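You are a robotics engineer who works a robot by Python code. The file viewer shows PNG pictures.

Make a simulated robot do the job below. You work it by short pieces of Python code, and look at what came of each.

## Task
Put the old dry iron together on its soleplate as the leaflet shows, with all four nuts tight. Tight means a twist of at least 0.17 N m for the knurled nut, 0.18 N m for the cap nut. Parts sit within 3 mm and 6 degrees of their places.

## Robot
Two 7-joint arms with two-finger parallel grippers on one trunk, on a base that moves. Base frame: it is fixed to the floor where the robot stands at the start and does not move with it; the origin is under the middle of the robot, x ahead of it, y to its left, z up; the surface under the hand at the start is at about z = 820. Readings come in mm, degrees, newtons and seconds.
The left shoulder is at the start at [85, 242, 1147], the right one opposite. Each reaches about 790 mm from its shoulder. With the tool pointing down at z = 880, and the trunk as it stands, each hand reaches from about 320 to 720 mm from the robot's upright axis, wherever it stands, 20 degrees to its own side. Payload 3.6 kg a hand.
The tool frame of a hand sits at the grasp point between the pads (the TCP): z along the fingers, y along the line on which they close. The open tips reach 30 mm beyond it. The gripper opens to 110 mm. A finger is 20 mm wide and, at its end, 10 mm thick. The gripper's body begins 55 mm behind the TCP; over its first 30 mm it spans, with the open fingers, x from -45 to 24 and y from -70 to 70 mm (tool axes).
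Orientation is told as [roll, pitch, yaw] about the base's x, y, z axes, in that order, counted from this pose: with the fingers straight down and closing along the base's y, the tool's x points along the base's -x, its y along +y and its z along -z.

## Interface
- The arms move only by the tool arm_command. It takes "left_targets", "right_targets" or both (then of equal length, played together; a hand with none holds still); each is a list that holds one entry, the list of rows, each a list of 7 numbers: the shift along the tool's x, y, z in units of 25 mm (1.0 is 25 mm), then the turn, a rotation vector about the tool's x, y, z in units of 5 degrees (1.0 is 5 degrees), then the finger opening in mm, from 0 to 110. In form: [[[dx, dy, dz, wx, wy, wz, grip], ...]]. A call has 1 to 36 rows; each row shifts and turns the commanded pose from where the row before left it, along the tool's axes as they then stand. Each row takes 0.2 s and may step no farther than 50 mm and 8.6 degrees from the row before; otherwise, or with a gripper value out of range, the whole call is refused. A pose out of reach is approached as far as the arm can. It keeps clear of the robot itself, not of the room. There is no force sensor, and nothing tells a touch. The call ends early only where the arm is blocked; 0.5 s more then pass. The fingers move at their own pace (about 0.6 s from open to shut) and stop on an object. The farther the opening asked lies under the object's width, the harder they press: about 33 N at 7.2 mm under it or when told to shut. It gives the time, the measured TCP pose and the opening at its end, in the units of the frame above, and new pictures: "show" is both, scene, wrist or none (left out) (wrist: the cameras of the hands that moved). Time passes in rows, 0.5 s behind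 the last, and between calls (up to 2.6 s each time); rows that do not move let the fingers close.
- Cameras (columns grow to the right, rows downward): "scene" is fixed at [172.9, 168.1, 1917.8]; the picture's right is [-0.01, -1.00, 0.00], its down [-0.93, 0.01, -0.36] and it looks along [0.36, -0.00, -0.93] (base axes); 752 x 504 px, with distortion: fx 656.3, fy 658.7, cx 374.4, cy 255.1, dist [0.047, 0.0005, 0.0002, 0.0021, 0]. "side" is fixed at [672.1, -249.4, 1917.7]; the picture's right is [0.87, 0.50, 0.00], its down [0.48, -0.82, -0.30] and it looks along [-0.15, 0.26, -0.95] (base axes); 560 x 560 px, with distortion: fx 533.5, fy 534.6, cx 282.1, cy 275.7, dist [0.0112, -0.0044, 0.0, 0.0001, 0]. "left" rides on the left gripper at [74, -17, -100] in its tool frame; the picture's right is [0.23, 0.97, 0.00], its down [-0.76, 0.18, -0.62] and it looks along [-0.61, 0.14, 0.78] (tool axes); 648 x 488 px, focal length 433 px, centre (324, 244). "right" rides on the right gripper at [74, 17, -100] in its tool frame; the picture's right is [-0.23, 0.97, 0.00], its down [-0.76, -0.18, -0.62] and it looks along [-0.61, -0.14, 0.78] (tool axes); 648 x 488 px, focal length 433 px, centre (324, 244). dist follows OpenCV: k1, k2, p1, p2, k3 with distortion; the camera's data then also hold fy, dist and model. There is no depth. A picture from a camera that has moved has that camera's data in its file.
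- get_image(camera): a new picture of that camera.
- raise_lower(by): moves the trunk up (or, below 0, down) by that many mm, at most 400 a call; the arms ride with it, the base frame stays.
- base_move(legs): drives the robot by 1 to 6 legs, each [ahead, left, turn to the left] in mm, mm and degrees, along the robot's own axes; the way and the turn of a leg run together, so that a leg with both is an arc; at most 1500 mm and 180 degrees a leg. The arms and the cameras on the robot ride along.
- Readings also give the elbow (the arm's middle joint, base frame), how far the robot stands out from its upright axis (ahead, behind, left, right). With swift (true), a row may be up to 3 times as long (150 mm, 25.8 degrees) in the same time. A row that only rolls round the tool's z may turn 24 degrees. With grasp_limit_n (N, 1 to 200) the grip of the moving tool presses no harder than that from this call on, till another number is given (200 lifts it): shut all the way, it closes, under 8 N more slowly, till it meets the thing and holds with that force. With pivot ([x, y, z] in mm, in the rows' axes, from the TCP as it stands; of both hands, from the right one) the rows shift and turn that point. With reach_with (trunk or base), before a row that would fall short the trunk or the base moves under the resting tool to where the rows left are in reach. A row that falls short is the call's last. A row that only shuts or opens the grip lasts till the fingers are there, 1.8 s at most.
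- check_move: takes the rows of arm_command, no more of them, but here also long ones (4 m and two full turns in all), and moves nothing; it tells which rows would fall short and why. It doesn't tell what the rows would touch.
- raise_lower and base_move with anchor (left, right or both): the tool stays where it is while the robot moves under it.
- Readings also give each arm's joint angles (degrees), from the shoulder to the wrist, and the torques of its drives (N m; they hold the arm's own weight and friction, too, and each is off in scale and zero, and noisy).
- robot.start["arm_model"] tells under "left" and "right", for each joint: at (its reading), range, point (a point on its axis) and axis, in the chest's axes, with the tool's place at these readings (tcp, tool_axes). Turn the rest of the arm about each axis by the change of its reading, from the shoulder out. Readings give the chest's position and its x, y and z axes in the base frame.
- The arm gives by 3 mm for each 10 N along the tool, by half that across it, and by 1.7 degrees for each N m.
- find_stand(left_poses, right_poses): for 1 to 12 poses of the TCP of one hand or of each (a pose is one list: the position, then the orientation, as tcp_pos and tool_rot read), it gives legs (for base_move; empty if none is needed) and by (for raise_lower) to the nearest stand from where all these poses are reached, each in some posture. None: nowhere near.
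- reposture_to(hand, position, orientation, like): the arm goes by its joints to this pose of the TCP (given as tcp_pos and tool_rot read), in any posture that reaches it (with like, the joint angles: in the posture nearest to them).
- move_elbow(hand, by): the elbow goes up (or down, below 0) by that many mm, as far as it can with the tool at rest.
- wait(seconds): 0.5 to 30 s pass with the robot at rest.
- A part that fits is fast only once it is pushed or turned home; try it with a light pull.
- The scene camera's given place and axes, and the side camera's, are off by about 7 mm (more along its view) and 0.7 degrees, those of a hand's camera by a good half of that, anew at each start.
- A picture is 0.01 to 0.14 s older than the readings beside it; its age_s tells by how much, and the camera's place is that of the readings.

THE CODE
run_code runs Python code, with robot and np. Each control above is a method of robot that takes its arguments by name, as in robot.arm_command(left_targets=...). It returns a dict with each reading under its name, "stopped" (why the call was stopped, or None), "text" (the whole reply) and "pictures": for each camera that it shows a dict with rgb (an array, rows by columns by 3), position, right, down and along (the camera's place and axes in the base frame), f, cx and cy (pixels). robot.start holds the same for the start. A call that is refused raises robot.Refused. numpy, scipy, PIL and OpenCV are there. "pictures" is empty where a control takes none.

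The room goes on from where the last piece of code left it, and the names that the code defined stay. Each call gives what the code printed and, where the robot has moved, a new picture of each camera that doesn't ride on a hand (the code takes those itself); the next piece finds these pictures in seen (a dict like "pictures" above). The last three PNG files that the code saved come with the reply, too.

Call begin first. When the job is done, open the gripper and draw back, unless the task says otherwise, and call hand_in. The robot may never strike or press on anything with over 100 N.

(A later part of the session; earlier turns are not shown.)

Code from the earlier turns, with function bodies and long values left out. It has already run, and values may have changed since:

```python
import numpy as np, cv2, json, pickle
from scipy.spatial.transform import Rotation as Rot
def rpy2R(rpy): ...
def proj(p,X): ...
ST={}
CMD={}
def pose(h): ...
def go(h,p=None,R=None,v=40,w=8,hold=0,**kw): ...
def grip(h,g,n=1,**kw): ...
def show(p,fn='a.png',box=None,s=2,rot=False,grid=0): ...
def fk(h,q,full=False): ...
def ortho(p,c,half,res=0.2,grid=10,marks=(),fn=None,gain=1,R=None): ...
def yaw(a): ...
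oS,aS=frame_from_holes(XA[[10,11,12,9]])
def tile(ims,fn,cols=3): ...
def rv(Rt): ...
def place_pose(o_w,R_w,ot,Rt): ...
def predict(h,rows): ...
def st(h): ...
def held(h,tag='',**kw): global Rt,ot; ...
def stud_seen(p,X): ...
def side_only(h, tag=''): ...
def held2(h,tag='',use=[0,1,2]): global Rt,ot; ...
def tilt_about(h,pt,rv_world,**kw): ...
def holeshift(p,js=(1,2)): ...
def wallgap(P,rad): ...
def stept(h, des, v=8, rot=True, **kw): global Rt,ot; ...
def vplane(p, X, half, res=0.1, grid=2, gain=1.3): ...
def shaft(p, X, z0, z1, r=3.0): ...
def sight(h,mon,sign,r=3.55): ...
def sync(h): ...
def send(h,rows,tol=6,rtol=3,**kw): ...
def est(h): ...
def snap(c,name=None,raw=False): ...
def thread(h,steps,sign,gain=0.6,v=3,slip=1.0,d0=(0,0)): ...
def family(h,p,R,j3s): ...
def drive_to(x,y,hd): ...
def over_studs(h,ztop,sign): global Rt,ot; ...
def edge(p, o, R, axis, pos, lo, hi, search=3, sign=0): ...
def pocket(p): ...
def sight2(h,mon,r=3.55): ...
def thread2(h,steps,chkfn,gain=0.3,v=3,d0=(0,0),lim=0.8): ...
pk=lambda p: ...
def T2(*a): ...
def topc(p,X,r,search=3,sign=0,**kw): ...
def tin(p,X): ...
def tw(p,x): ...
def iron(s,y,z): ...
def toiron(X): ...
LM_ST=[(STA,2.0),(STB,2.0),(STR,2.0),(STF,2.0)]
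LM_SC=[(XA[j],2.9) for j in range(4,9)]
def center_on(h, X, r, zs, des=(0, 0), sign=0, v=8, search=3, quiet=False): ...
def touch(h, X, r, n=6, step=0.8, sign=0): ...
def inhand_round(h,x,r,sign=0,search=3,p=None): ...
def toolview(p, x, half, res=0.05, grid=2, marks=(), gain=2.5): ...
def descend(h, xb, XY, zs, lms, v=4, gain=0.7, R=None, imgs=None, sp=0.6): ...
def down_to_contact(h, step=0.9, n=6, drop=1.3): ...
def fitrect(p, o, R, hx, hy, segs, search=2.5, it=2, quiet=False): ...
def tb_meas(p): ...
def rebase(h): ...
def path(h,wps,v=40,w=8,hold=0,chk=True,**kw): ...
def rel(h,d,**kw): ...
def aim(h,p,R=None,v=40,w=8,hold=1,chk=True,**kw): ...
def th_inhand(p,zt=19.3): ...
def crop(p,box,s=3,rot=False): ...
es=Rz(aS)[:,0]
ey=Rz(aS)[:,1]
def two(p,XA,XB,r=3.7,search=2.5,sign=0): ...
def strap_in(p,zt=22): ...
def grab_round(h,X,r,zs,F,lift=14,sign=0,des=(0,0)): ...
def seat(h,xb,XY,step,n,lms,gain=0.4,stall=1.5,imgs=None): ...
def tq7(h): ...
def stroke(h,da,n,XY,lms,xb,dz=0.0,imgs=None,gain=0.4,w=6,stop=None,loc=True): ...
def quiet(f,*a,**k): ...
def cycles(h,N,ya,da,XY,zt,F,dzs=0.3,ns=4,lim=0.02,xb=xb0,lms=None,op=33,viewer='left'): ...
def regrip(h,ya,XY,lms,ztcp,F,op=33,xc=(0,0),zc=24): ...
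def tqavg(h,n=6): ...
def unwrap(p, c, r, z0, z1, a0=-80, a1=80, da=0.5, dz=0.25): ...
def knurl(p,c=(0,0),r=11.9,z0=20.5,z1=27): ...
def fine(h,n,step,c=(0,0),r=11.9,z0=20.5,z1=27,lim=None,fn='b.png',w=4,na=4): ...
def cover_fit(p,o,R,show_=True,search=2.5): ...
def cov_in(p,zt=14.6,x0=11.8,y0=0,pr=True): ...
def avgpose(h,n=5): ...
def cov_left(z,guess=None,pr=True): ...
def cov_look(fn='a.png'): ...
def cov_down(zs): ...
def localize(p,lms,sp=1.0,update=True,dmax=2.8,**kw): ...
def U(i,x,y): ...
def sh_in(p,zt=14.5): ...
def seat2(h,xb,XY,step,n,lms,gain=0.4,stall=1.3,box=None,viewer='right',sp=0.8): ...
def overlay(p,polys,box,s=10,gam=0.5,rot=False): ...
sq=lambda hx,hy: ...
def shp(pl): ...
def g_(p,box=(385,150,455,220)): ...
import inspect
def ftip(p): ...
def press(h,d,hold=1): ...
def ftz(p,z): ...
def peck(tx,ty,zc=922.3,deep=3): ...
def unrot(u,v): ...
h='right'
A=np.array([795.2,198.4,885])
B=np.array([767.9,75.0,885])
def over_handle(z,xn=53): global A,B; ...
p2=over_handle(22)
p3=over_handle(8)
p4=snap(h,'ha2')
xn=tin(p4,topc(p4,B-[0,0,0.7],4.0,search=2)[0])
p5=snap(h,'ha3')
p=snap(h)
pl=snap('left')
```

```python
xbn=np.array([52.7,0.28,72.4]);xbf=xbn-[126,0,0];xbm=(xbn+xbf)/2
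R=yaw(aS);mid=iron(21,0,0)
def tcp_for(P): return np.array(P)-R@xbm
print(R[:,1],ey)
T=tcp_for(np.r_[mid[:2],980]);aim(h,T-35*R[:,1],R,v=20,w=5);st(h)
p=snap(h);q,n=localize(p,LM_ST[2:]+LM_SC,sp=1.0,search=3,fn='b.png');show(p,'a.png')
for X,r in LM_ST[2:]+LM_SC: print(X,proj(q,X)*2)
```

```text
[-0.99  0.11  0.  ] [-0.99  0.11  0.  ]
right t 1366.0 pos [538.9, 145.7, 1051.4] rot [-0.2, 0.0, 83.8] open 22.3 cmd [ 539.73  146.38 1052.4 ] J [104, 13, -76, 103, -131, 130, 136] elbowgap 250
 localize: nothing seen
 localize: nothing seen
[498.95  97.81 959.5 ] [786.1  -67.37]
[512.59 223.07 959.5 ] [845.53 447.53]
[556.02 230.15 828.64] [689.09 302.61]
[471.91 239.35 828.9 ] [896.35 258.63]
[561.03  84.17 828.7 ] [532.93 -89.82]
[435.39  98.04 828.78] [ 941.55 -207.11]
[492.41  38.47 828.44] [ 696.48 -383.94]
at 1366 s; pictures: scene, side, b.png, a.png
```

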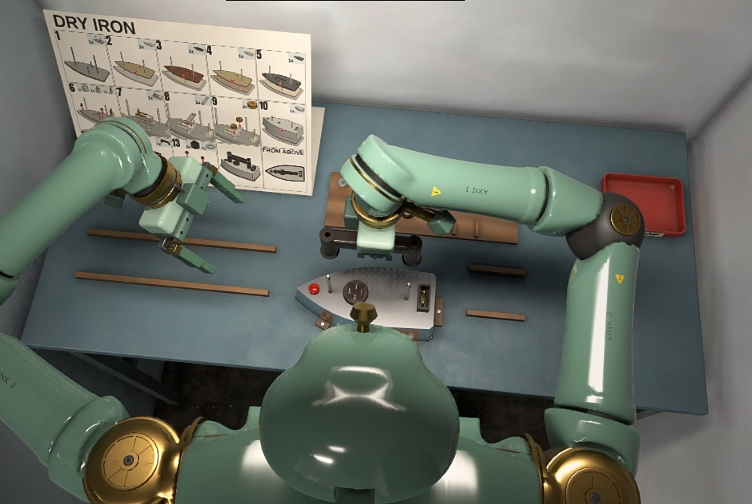

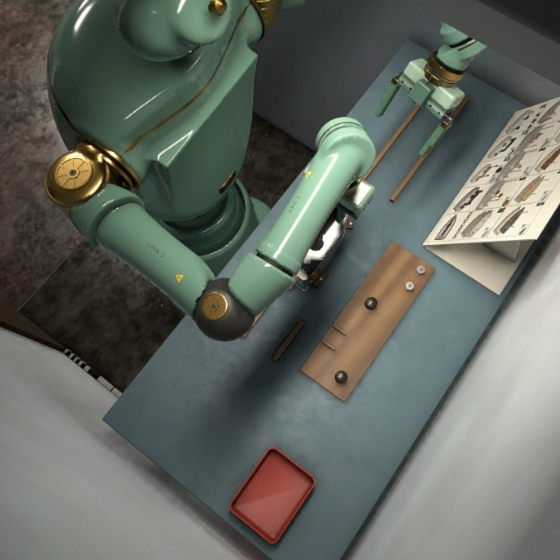

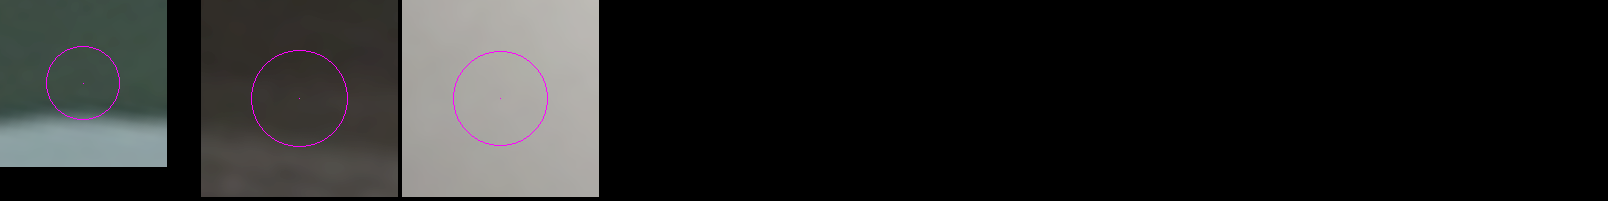

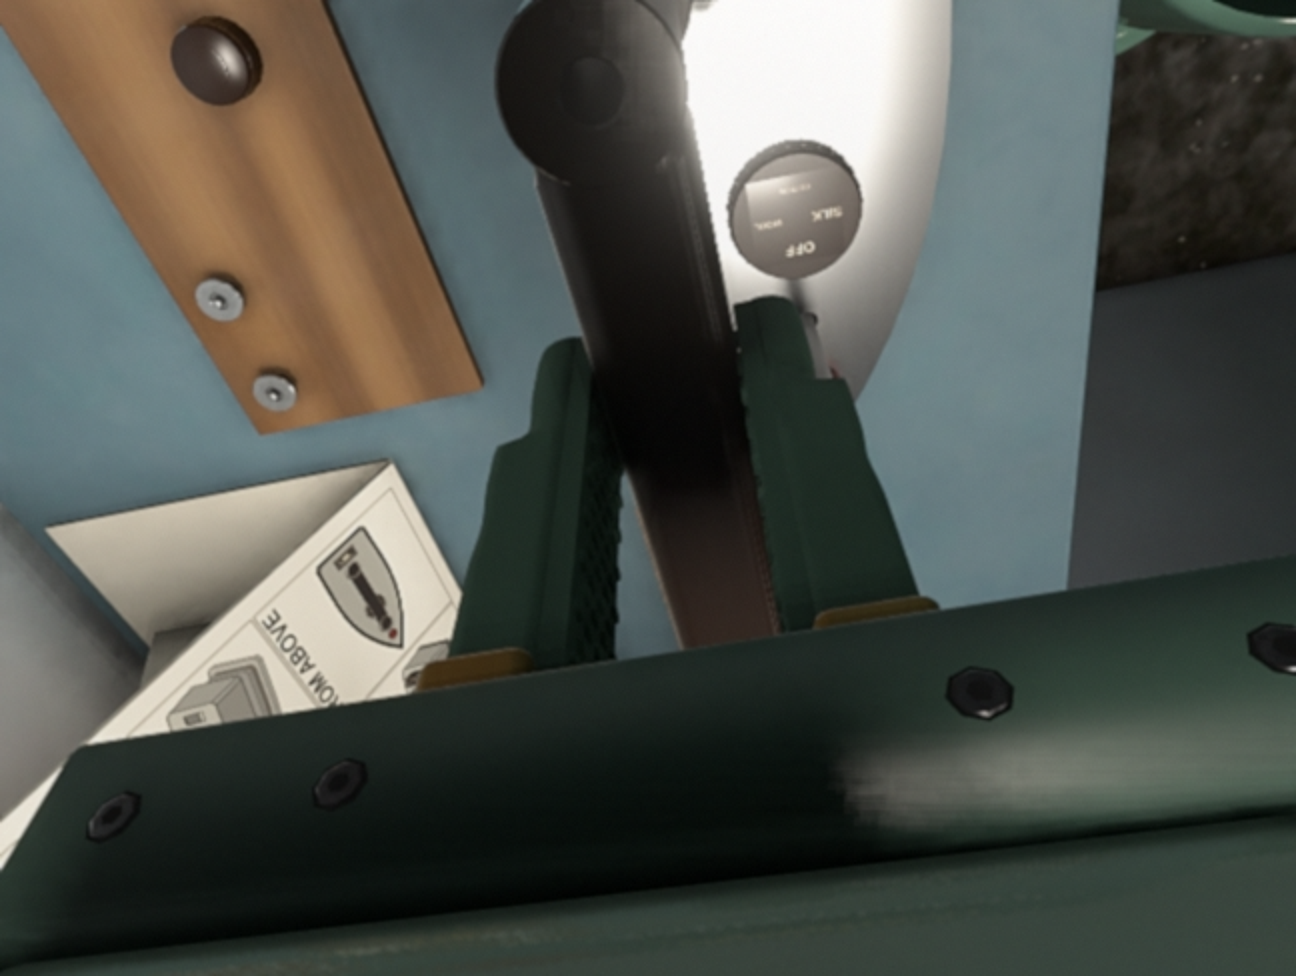

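```python
T=tcp_for(np.r_[mid[:2],972])
aim(h,T-68*ey-38*es,R,v=15,w=5);st(h)
p=snap(h);q,n=localize(p,LM_ST[2:]+LM_SC[1:2]+LM_SC[3:4],sp=1.0,search=3,fn='b.png');show(p,'a.png')
for X,r in LM_ST[2:]+LM_SC: print(X,proj(q,X)*2)
W1=topc(q,np.array([737.6,206.6,838.5]),9,search=3);W2=topc(q,np.array([732,161.7,838.5]),9,search=3);print(W1,W2)
print(topc(q,iron(41.5,0,894),20,search=2))
```

```text
right t 1367.4 pos [568.9, 104.7, 1044.3] rot [-0.2, 0.0, 83.8] open 22.3 cmd [ 569.08  105.58 1045.2 ] J [104, 20, -78, 102, -130, 128, 130] elbowgap 215
 localize n 1 d [-0.24  0.45  0.21] [ 0.  0. -0.] px 0.02
[498.95  97.81 959.5 ] [975.27  98.92]
[512.59 223.07 959.5 ] [975.16 539.19]
[556.02 230.15 828.64] [783.24 370.68]
[471.91 239.35 828.9 ] [986.62 330.44]
[561.03  84.17 828.7 ] [661.72  15.34]
[435.39  98.04 828.78] [1060.29  -89.5 ]
[492.41  38.47 828.44] [ 838.67 -246.41]
(array([737.13, 206.49, 838.5 ]), np.float64(9.04), np.float64(0.62)) (array([731.87, 161.77, 838.5 ]), np.float64(9.13), np.float64(0.56))
(array([507.34, 182.58, 894.  ]), np.float64(20.07), np.float64(0.81))
at 1367 s; pictures: scene, side, b.png, a.png
```

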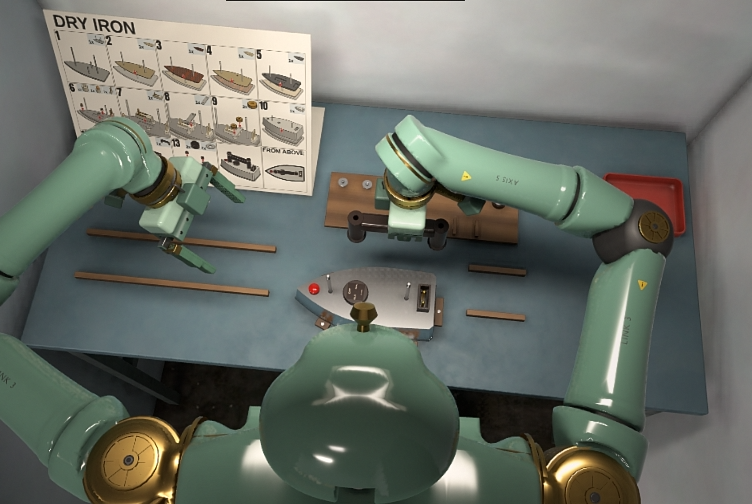

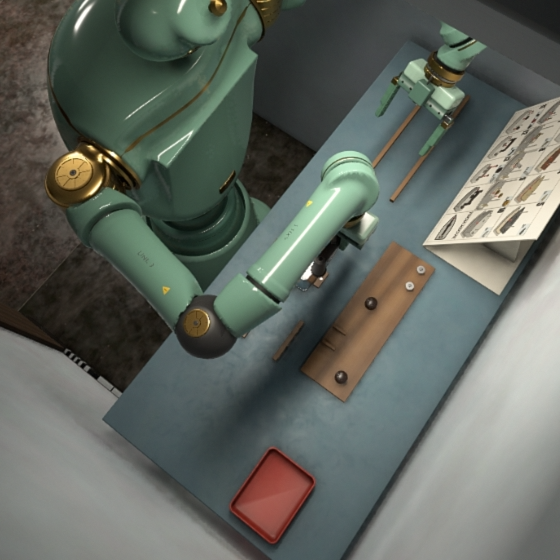

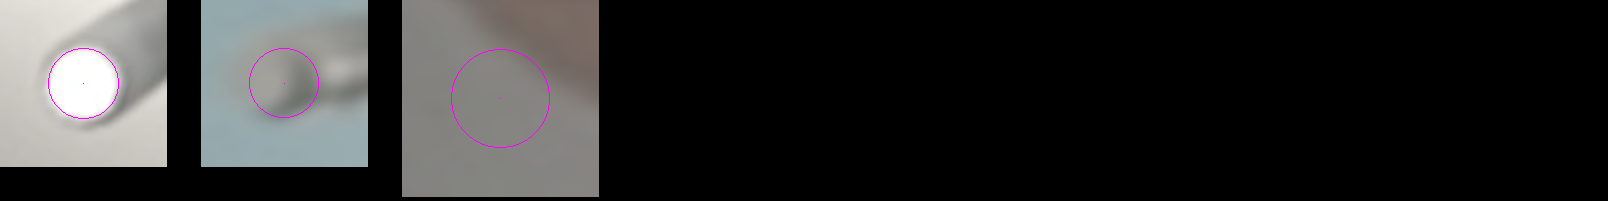

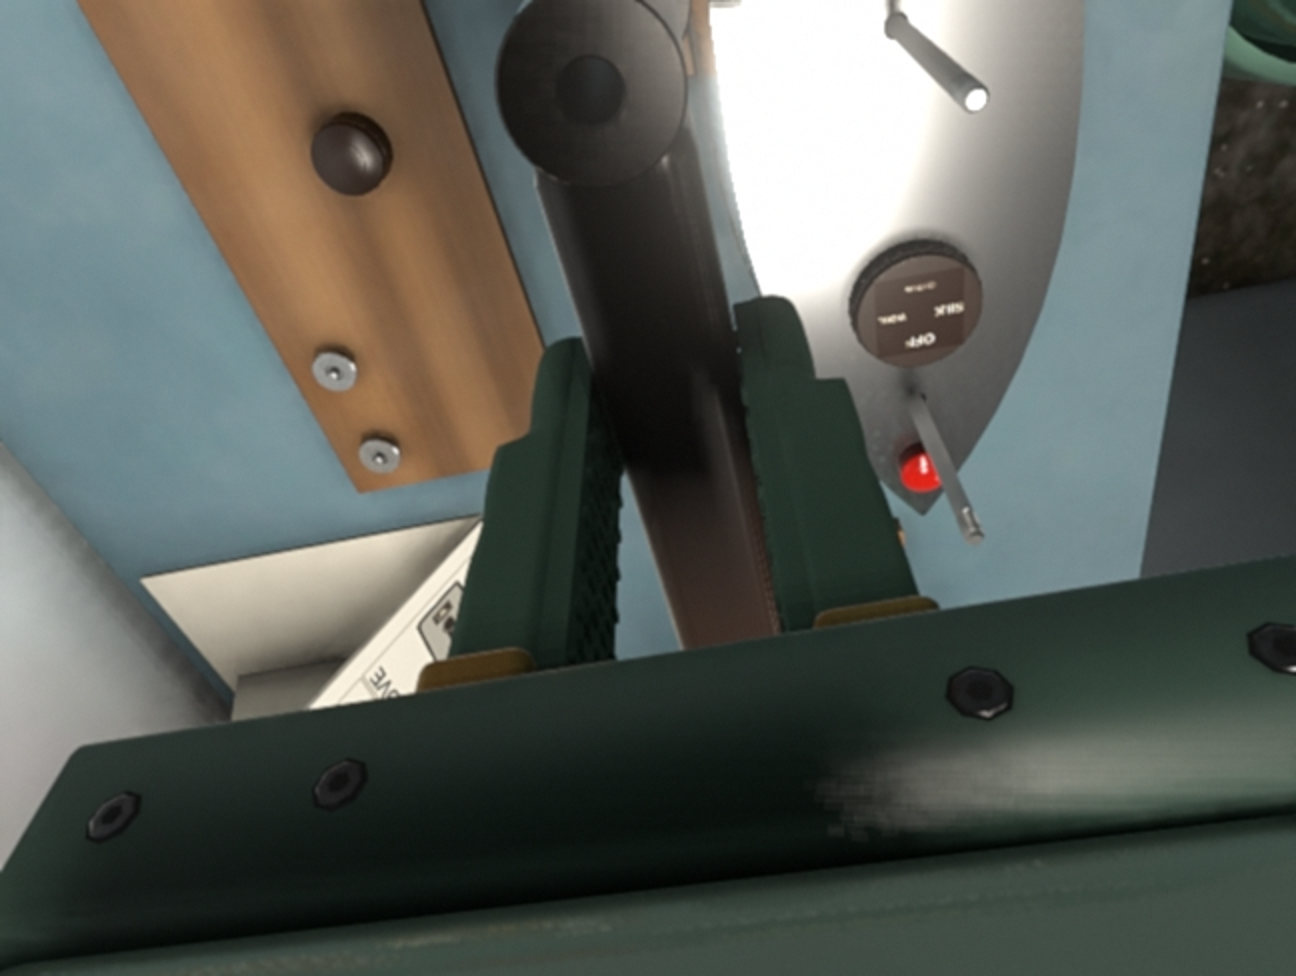

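```python
LW=[(W1[0],9),(W2[0],9)]
T=tcp_for(np.r_[mid[:2],972]);aim(h,T,R,v=12,w=5,chk=False)
T=tcp_for(np.r_[mid[:2],965]);aim(h,T,R,v=5,w=5,chk=False);st(h)
p=snap(h);q,n=localize(p,LW,sp=0.8,search=3,update=False)
for pp in (p,q): print('near',toiron(tw(pp,xbn)),'far',toiron(tw(pp,xbf)))
aim('left',[620,375,1015],rpy2R([0,-32,-122]),v=20,w=5);st('left')
pl=snap('left');show(pl,'a.png',rot=True);show(p,'b.png')
```

```text
right t 1370.2 pos [506.4, 150.0, 1036.9] rot [0.0, -0.2, 83.9] open 22.3 cmd [ 505.92  150.95 1037.62] J [101, 13, -75, 110, -132, 130, 144] elbowgap 253
 localize: nothing seen
 localize: nothing seen
near [-41.88  -0.51 964.75] far [ 84.12  -0.39 964.97]
near [-41.88  -0.51 964.75] far [ 84.12  -0.39 964.97]
left t 1371.4 pos [620.9, 375.5, 1016.7] rot [-0.2, -32.2, -122.2] open 110.1 cmd [ 620.  375. 1015.] J [92, 52, -72, 92, 155, -116, -37] elbowgap 99
at 1371 s; pictures: scene, side, a.png, b.png
```

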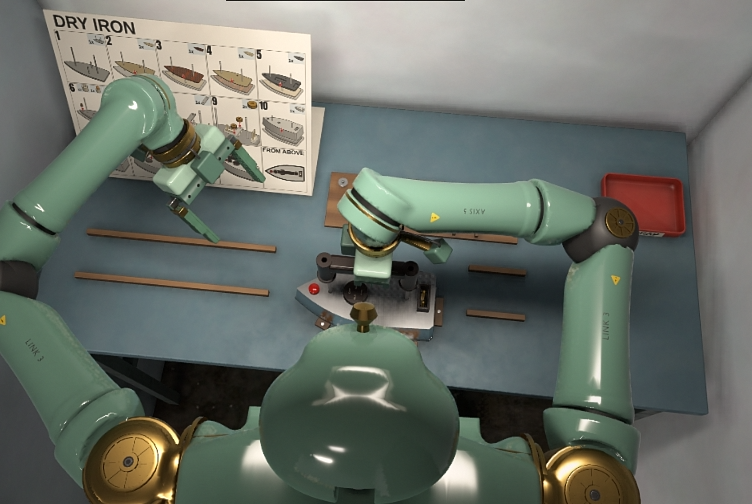

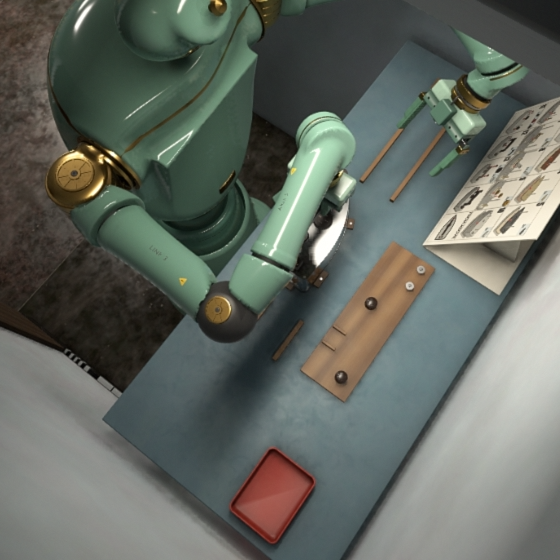

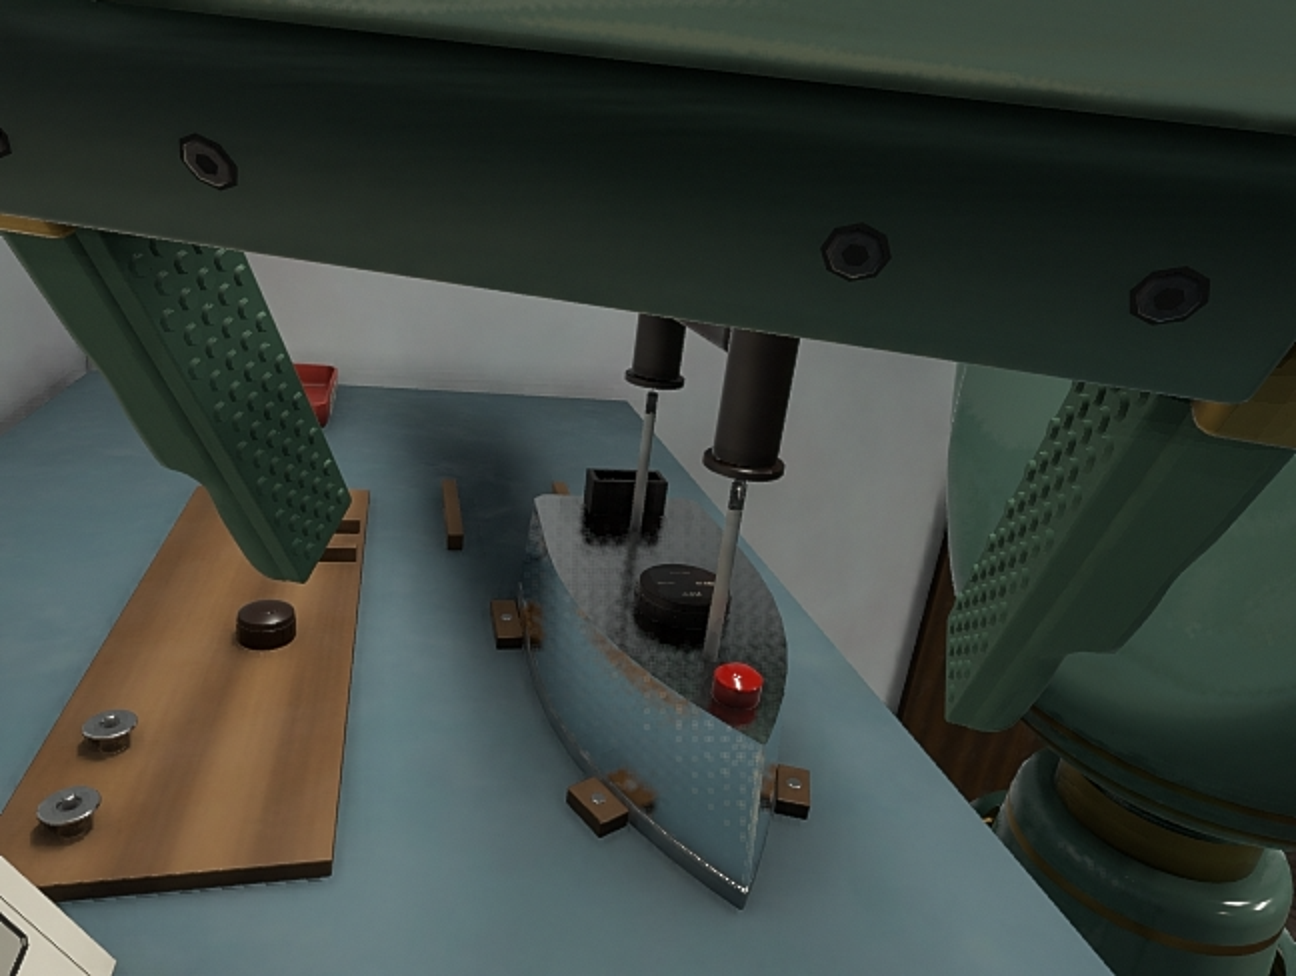

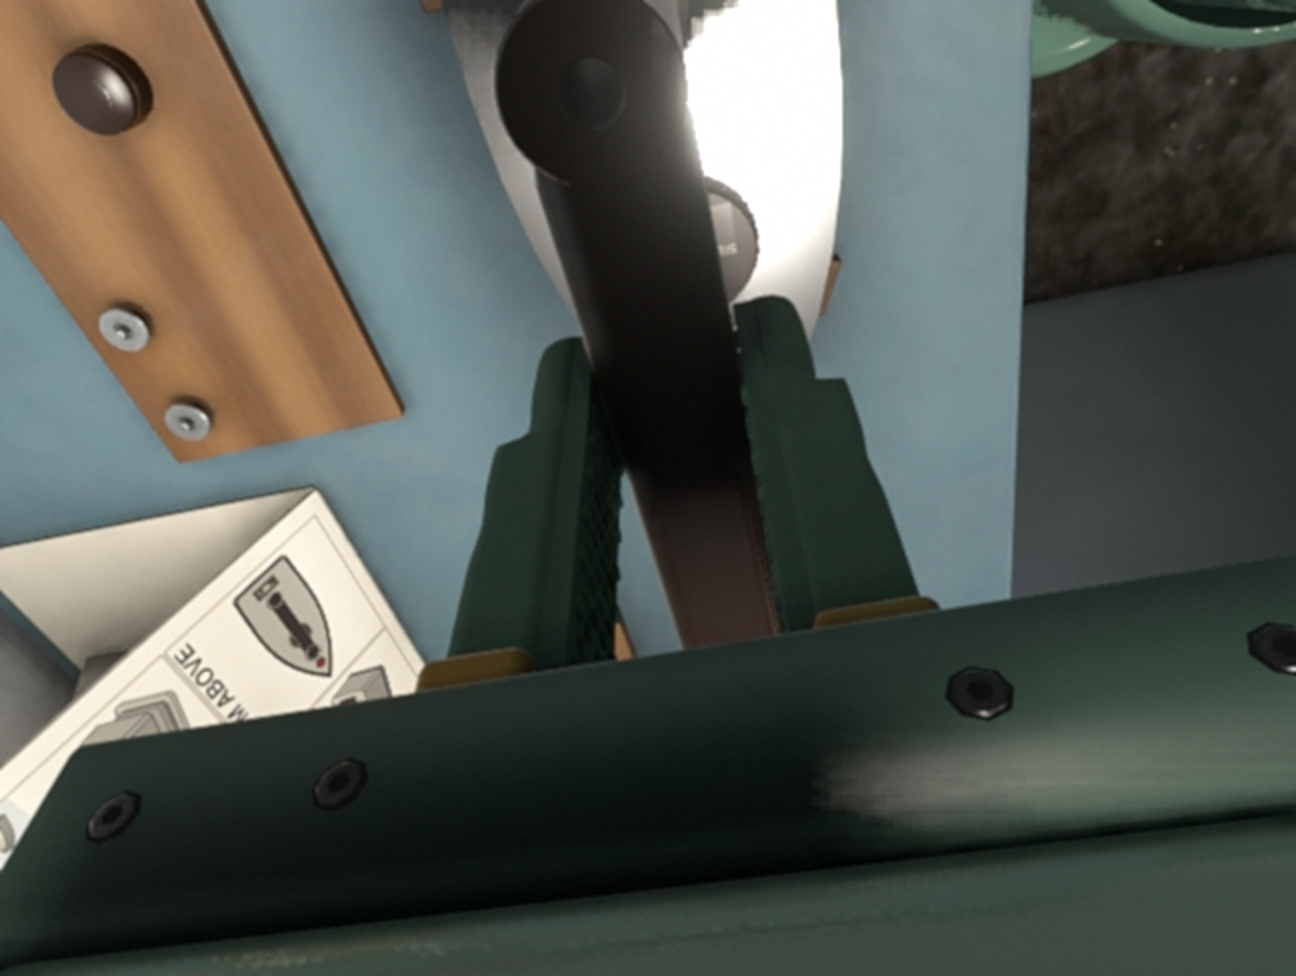

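```python
def vp(p,X,half=(26,20),res=0.08,gain=2):
    im,l=vplane(p,X,half,res,grid=1000,gain=gain)
    return im,l
def centre_line(p,X,zs,r,w=3):
    # lateral centre of an upright round thing of radius r near X, at heights zs (left positive)
    d=X-p['position'];d[2]=0;d/=np.linalg.norm(d);l=np.cross([0,0,1.],d)
    g=p['rgb'].astype(np.float32);u=np.arange(-r-w-2,r+w+2,0.05);out=[]
    prof=0
    for z in zs:
        P=np.array([np.r_[X[:2],z]+l*a for a in u]);uv=np.array([proj(p,x) for x in P],np.float32)
        prof=prof+cv2.remap(g,uv[:,0][None],uv[:,1][None],cv2.INTER_CUBIC)[0]
    prof/=len(zs);e=np.linalg.norm(np.gradient(cv2.GaussianBlur(prof,(1,0),0,sigmaY=4) if False else prof,axis=0),axis=1)
    e=np.convolve(e,np.ones(9)/9,'same')
    a=u[(u>r-w)&(u<r+w)][np.argmax(e[(u>r-w)&(u<r+w)])];b=u[(u>-r-w)&(u<-r+w)][np.argmax(e[(u>-r-w)&(u<-r+w)])]
    return round((a+b)/2,2),round((a-b)/2,2),l
ims=[]
for s_ in (-42,84):
    X=iron(s_,0,960)
    print(s_,'stud',centre_line(pl,X,np.arange(935,946,1.),3,2.5),'post',centre_line(pl,X,np.arange(975,990,1.),11.5,3.5)[:2],centre_line(pl,X,np.arange(990,1000,1.),11.5,3.5)[:2])
    ims.append(vplane(pl,X,(34,22),0.08,5,gain=2)[0])
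tile(ims,'a.png',2)
```

```text
-42 stud (np.float64(1.07), np.float64(2.87), array([ 0.92, -0.39,  0.  ])) post (np.float64(0.95), np.float64(11.75)) (np.float64(1.0), np.float64(11.75))
84 stud (np.float64(-0.6), np.float64(1.35), array([ 0.87, -0.5 ,  0.  ])) post (np.float64(0.8), np.float64(11.85)) (np.float64(0.75), np.float64(11.85))
at 1371 s; pictures: a.png
```

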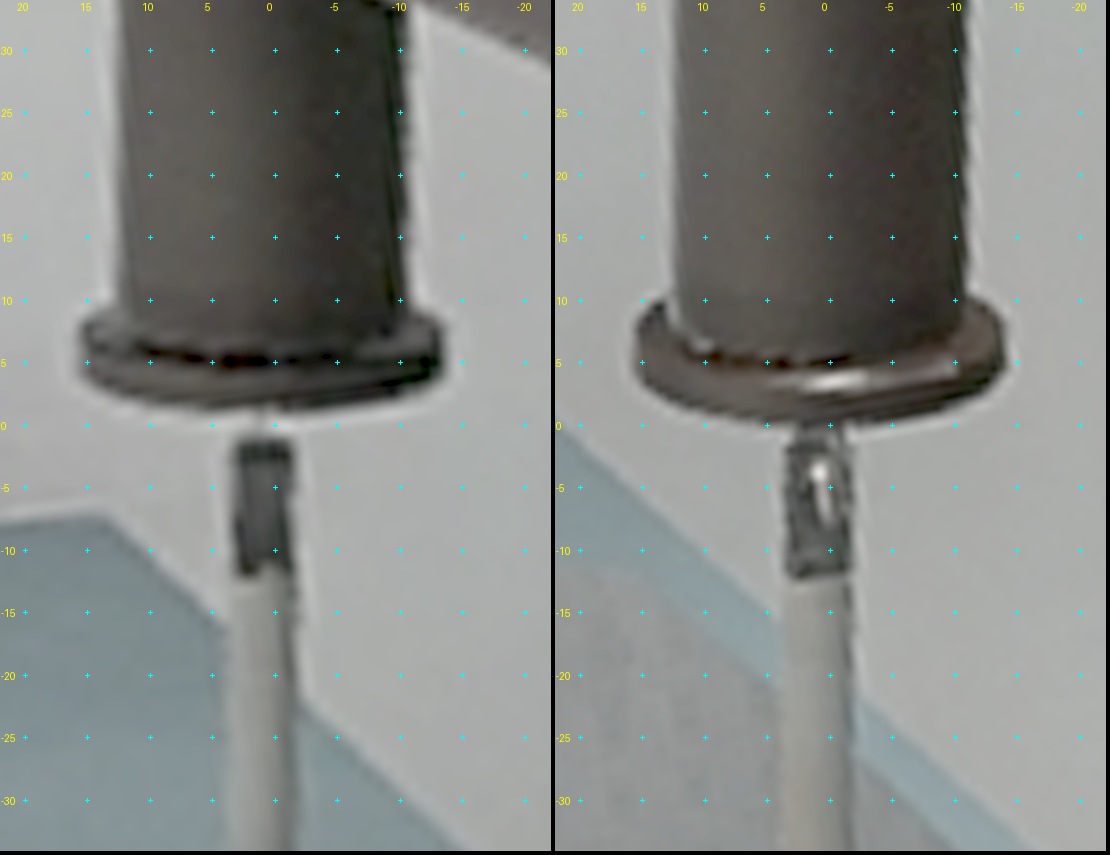

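```python
def lower(h,step,n,xb,drop=1.3,v=3,base=None,show_=None):
    T0=np.array(ST[h+'_joint torques']) if base is None else np.array(base);out=[]
    for k in range(n):
        go(h,CMD[h][0]+[0,0,-step],v=v,hold=1,chk=False);T=np.array(ST[h+'_joint torques']);t,M=pose(h)
        print(' cmd z %.1f read %.1f'%((CMD[h][0]+CMD[h][1]@xb)[2],(t+M@xb)[2]),np.round(toiron(t+M@xb)[:2],1),T)
        if show_: out.append(snap(show_))
        if T[0]<T0[0]-drop: print(' CONTACT');break
    return out
print(ST['right_joint torques'])
out=lower(h,1.5,9,xbm,drop=1.8)
pl=snap('left');tile([vplane(pl,iron(s_,0,955),(34,22),0.08,5,gain=2)[0] for s_ in (-42,84)],'a.png',2)
```

```text
[12.9, 1.28, 5.82, 0.04, 0.0, -0.18, -0.26]
 cmd z 963.7 read 964.7 [22.  -0.6] [12.54  0.41  6.53 -0.22  0.08 -0.18 -0.29]
 cmd z 962.2 read 962.6 [21.1 -0.7] [12.36  1.06  6.19  0.28  0.04 -0.19 -0.23]
 cmd z 960.7 read 959.8 [22.6 -1.2] [13.33  0.27  6.16 -0.18 -0.05 -0.2  -0.18]
 cmd z 959.2 read 957.3 [20.8 -1.9] [12.92  0.37  5.75  0.09  0.03 -0.25 -0.16]
 cmd z 957.7 read 956.1 [21.5 -0.6] [12.9   1.08  6.98 -0.43 -0.15 -0.37 -0.28]
 cmd z 956.2 read 955.8 [21.4 -0.3] [12.99  0.11  6.46 -0.6   0.18 -0.1  -0.23]
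 cmd z 954.7 read 954.9 [21.9 -0.7] [12.85  0.98  6.66 -0.07 -0.19 -0.41 -0.17]
 cmd z 953.2 read 953.9 [21.8 -1.1] [14.4  -0.12  6.3  -0.47 -0.06 -0.44 -0.32]
 cmd z 951.7 read 950.7 [21.6 -0.3] [13.3   0.87  6.7  -0.56 -0.07 -0.35 -0.2 ]
at 1376 s; pictures: scene, side, a.png
```

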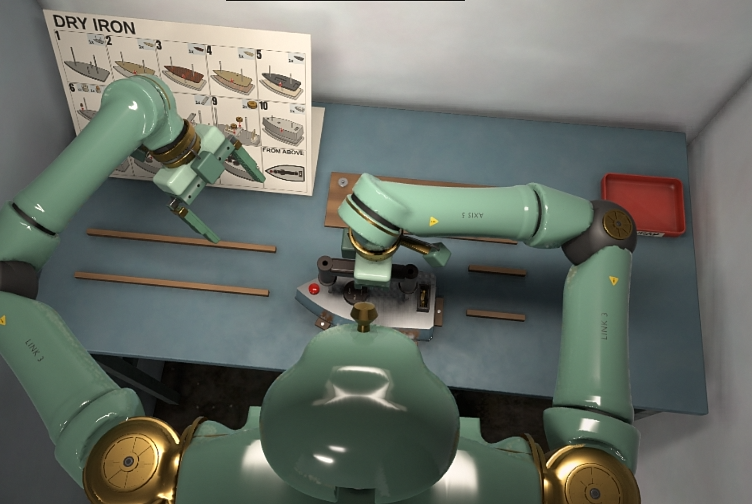

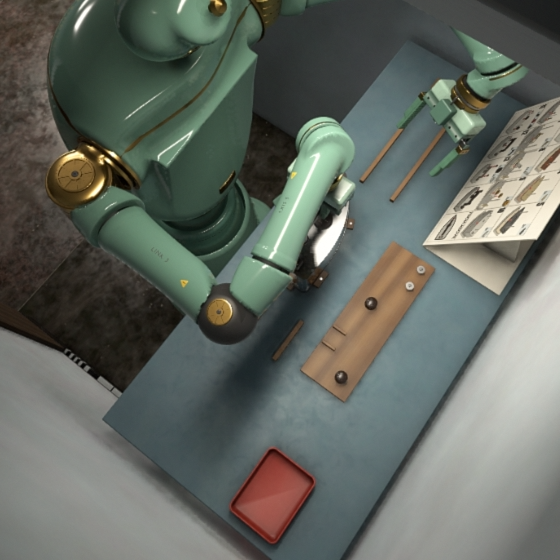

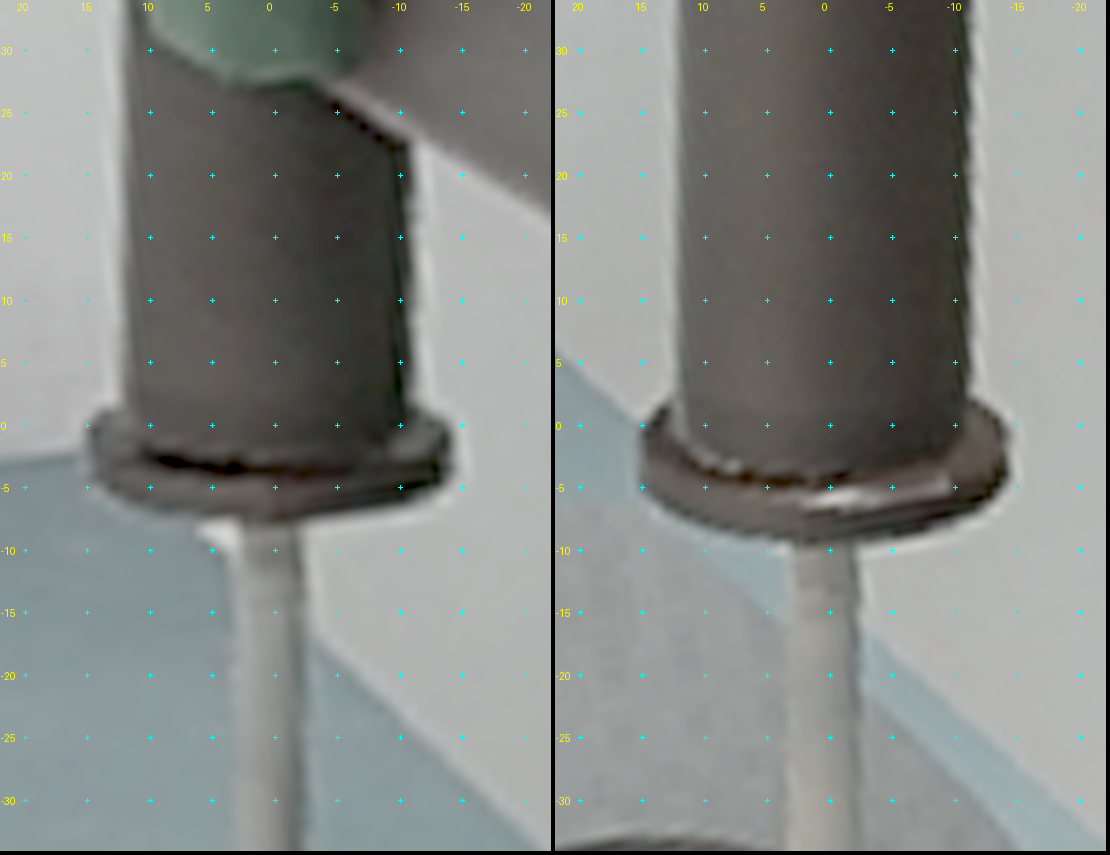

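```python
b0=[12.9,0,0,0,0,0,0]
out=lower(h,4,15,xbm,drop=1.8,v=5,base=b0)
pl=snap('left');show(pl,'a.png',box=(220,100,420,300),s=5,rot=True)
p=snap(h);show(p,'b.png')
```

```text
cmd z 947.7 read 948.4 [21.2  0.2] [10.94  1.37  4.99 -0.47 -0.21 -0.65 -0.37]
 CONTACT
at 1377 s; pictures: scene, side, a.png, b.png
```

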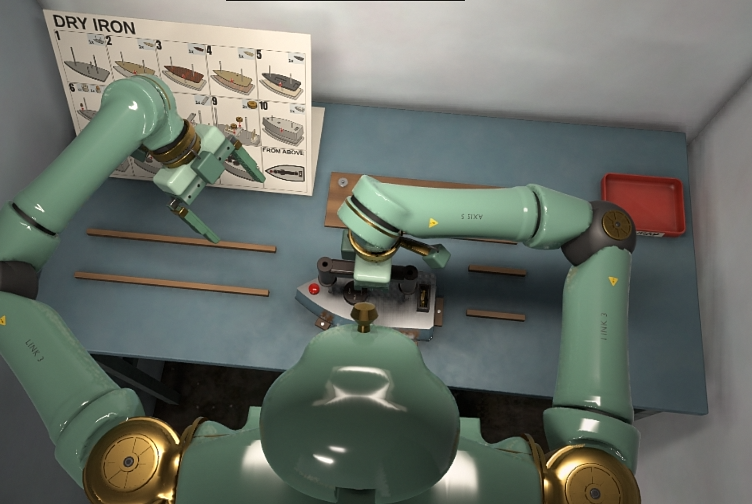

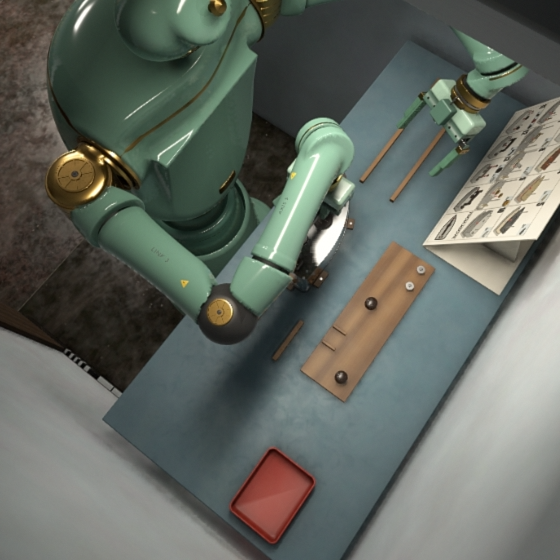

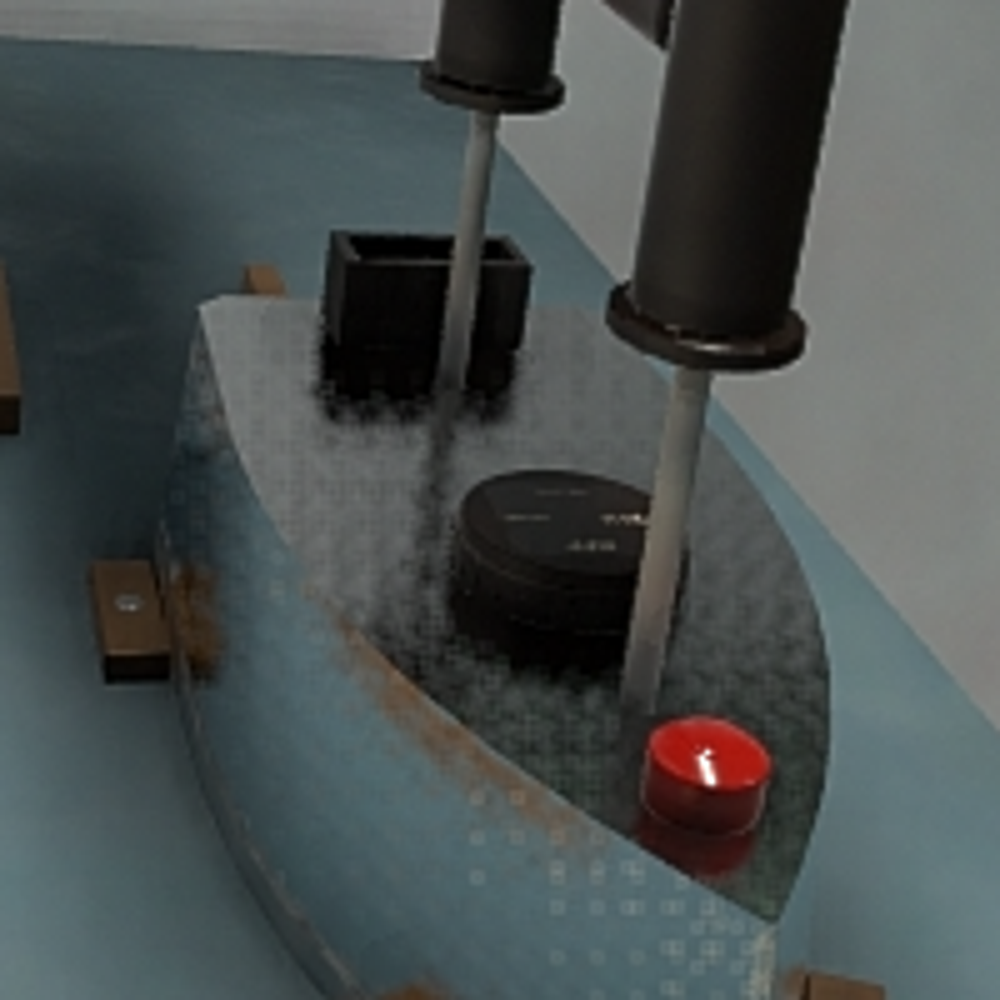

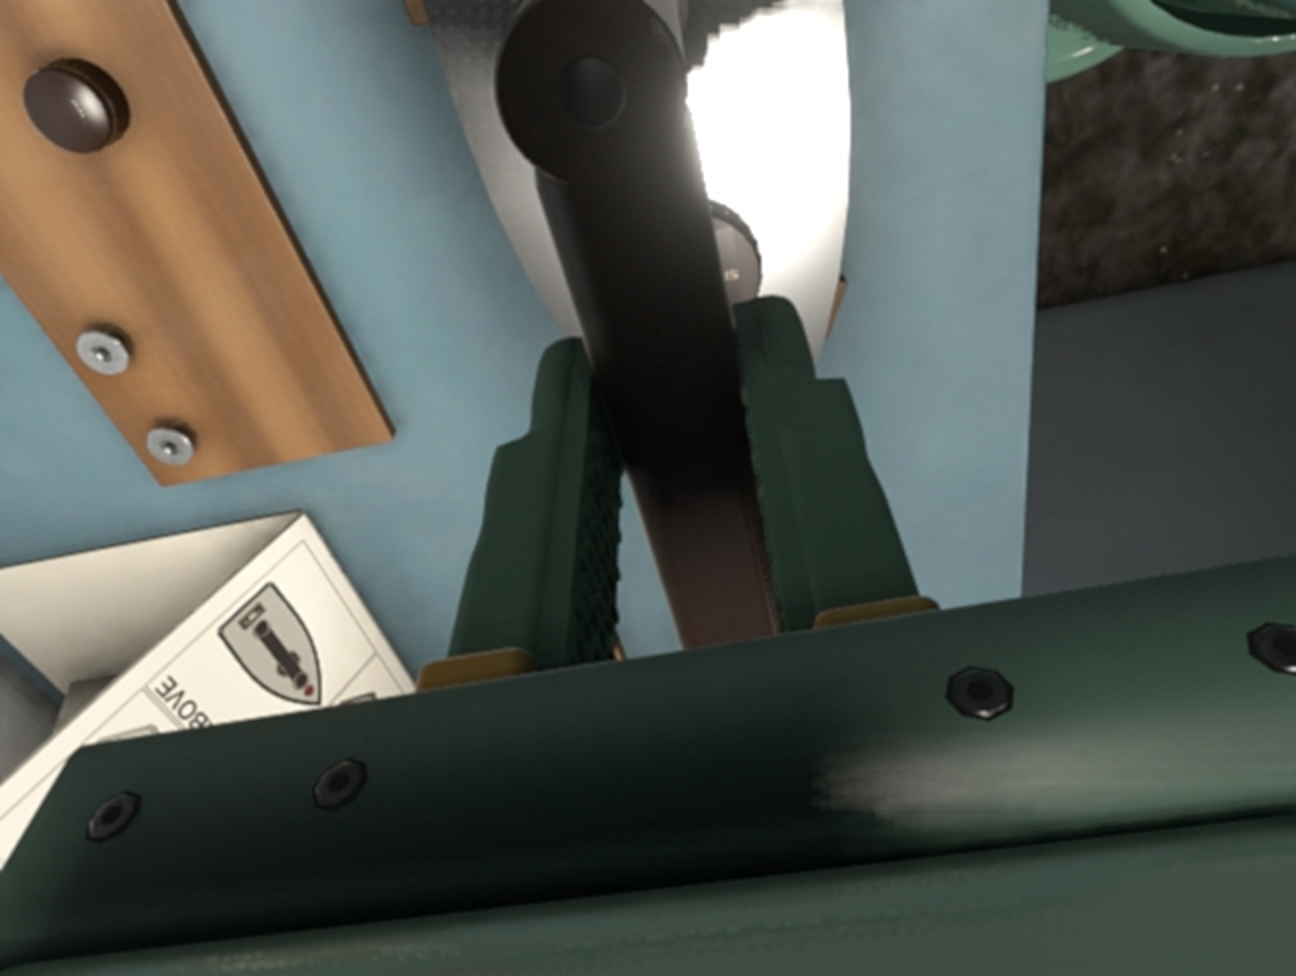

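```python
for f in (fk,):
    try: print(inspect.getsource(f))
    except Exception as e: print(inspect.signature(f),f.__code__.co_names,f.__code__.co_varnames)
am=robot.start['arm_model'];print(am['right'])
for s_ in (-42,84):
    X=iron(s_,0,950)
    print(s_,'stud',centre_line(pl,X,np.arange(925,938,1.),3,1.5),'post',centre_line(pl,X,np.arange(956,970,1.),11.7,2.5)[:2])
tile([vplane(pl,iron(s_,0,950),(34,22),0.08,5,gain=2)[0] for s_ in (-42,84)],'a.png',2)
```

```text
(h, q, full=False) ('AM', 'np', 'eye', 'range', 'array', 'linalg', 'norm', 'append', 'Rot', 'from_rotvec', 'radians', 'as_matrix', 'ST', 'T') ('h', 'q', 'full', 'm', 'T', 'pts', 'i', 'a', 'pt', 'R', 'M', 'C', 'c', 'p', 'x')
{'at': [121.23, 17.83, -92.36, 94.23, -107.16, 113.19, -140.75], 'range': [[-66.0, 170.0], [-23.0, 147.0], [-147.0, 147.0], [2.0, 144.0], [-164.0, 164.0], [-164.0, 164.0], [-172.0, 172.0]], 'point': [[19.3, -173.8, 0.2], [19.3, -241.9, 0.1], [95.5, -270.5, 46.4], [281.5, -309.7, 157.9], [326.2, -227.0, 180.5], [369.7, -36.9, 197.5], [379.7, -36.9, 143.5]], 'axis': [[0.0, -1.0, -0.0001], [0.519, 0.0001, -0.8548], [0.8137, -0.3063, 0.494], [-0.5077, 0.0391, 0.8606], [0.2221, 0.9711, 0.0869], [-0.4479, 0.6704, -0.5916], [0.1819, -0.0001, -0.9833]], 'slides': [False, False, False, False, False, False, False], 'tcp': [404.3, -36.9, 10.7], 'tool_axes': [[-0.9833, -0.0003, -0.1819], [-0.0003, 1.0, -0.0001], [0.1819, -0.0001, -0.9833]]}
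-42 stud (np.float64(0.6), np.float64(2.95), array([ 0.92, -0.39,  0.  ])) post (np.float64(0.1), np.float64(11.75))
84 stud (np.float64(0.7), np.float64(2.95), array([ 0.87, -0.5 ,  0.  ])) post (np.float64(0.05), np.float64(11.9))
at 1377 s; pictures: a.png
```

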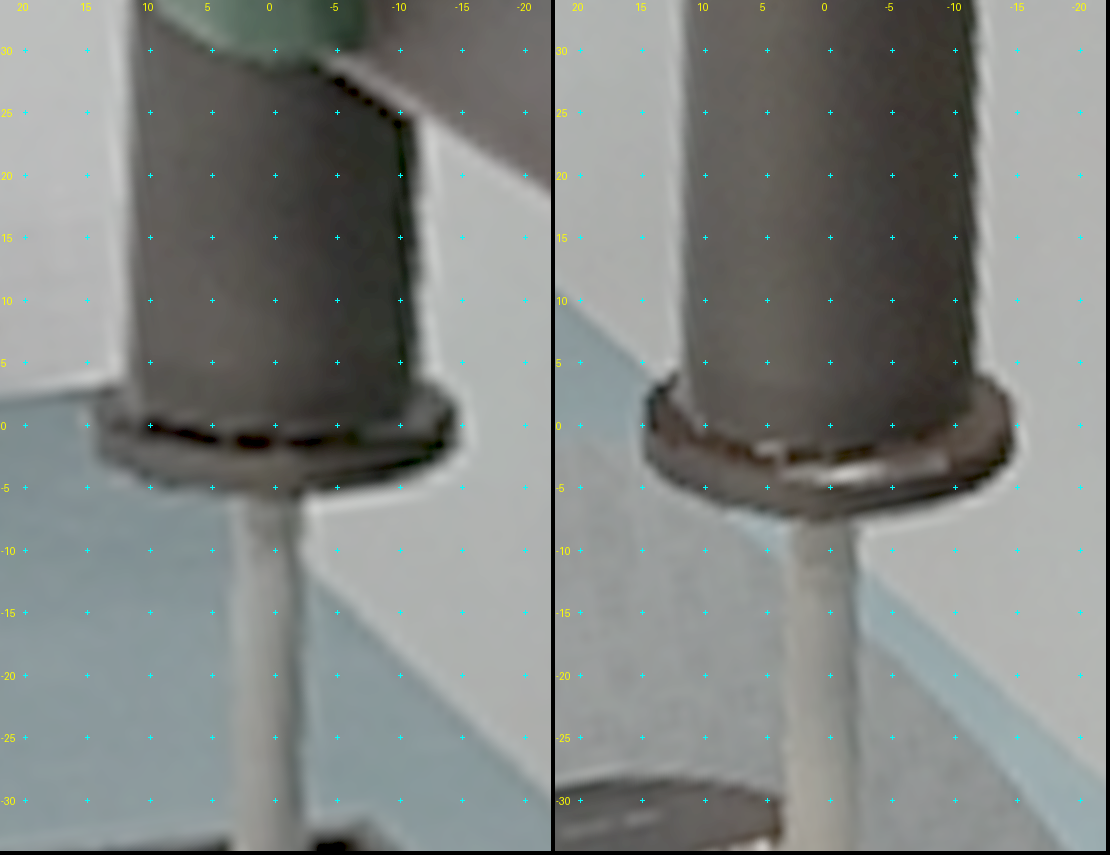

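```python
def jac(h,x=(0,0,0)):
    q=np.array(ST[h+'_joint angles'],float);t0,M0=fk(h,q)[:2];J=np.zeros((6,7));x=np.array(x,float)
    for i in range(7):
        q2=q.copy();q2[i]+=0.01;t,M=fk(h,q2)[:2]
        J[:3,i]=((t+M@x)-(t0+M0@x))/np.radians(0.01)/1000;J[3:,i]=Rot.from_matrix(M@M0.T).as_rotvec()/np.radians(0.01)
    return J
print(fk(h,np.array(ST[h+'_joint angles'],float))[0],pose(h)[0])
J=jac(h,xbm);print(np.round(J,2))
Tfree=np.array([12.75,0.6,6.3,0,0.04,-0.18,-0.23])
def wrench(T,Tfree,x):
    J=jac(h,x);w=1/np.array([0.5,0.45,0.3,0.3,0.08,0.06,0.05]);A=(J[:3].T)*w[:,None]
    return np.linalg.lstsq(A,-(np.array(T)-Tfree)*w,rcond=None)[0]
for T in ([12.9,1.08,6.98,-0.43,-0.15,-0.37,-0.28],[14.4,-0.12,6.3,-0.47,-0.06,-0.44,-0.32],ST[h+'_joint torques']):
    F=wrench(T,Tfree,xbm);print(F,F@es,F@ey)
```

```text
[ 504.04  149.82 1021.59] [ 504.6  150.3 1020.8]
[[ 0.2   0.23  0.06 -0.24 -0.26 -0.15  0.01]
 [-0.01 -0.32  0.18 -0.   -0.02 -0.17 -0.  ]
 [ 0.3  -0.01  0.31 -0.01 -0.   -0.01  0.  ]
 [-0.06 -0.02  0.96 -0.04 -0.08 -0.65  0.  ]
 [-1.    0.   -0.28 -0.23  0.97  0.58  0.  ]
 [-0.   -1.   -0.02  0.97  0.22 -0.5  -1.  ]]
[-0.79 -0.32 -1.4 ] -0.40860527816407616 0.7514688149112823
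[-0.4  -1.1  -0.83] -1.1377604477146788 0.2798442797381458
[-1.12 -1.86  5.77] -1.9684275887437372 0.9122803518327185
at 1377 s; pictures: none, as the robot has not moved
```

```python
go(h,CMD[h][0]-0.9*es+[0,0,1.0],v=3,hold=1,chk=False);F=wrench(ST[h+'_joint torques'],Tfree,xbm);print(F,F@es,F@ey)
def lower2(h,step,n,xb,Tfree,fz=5,v=4,k=0.12):
    for i in range(n):
        go(h,CMD[h][0]+[0,0,-step],v=v,hold=1,chk=False);T=np.array(ST[h+'_joint torques']);t,M=pose(h);F=wrench(T,Tfree,xb)
        print(' cmd z %.1f read %.1f'%((CMD[h][0]+CMD[h][1]@xb)[2],(t+M@xb)[2]),np.round(toiron(t+M@xb)[:2],1),'F s,y,z',np.round([F@es,F@ey,F[2]],1),T)
        if F[2]>fz: print(' CONTACT');return True
        if np.hypot(F[0],F[1])>1.0: go(h,CMD[h][0]+np.r_[np.clip(k*F[:2],-0.5,0.5),0],v=3,hold=0,chk=False)
    return False
lower2(h,3,8,xbm,Tfree)
```

```text
[-0.96 -1.49  0.36] -1.5835921127741195 0.7967169854160234
 cmd z 945.7 read 948.4 [21.2 -0.3] F s,y,z [-0.6  0.8 10. ] [ 9.89  1.01  3.35 -0.09 -0.18 -0.33 -0.35]
 CONTACT
at 1378 s; pictures: scene, side
```

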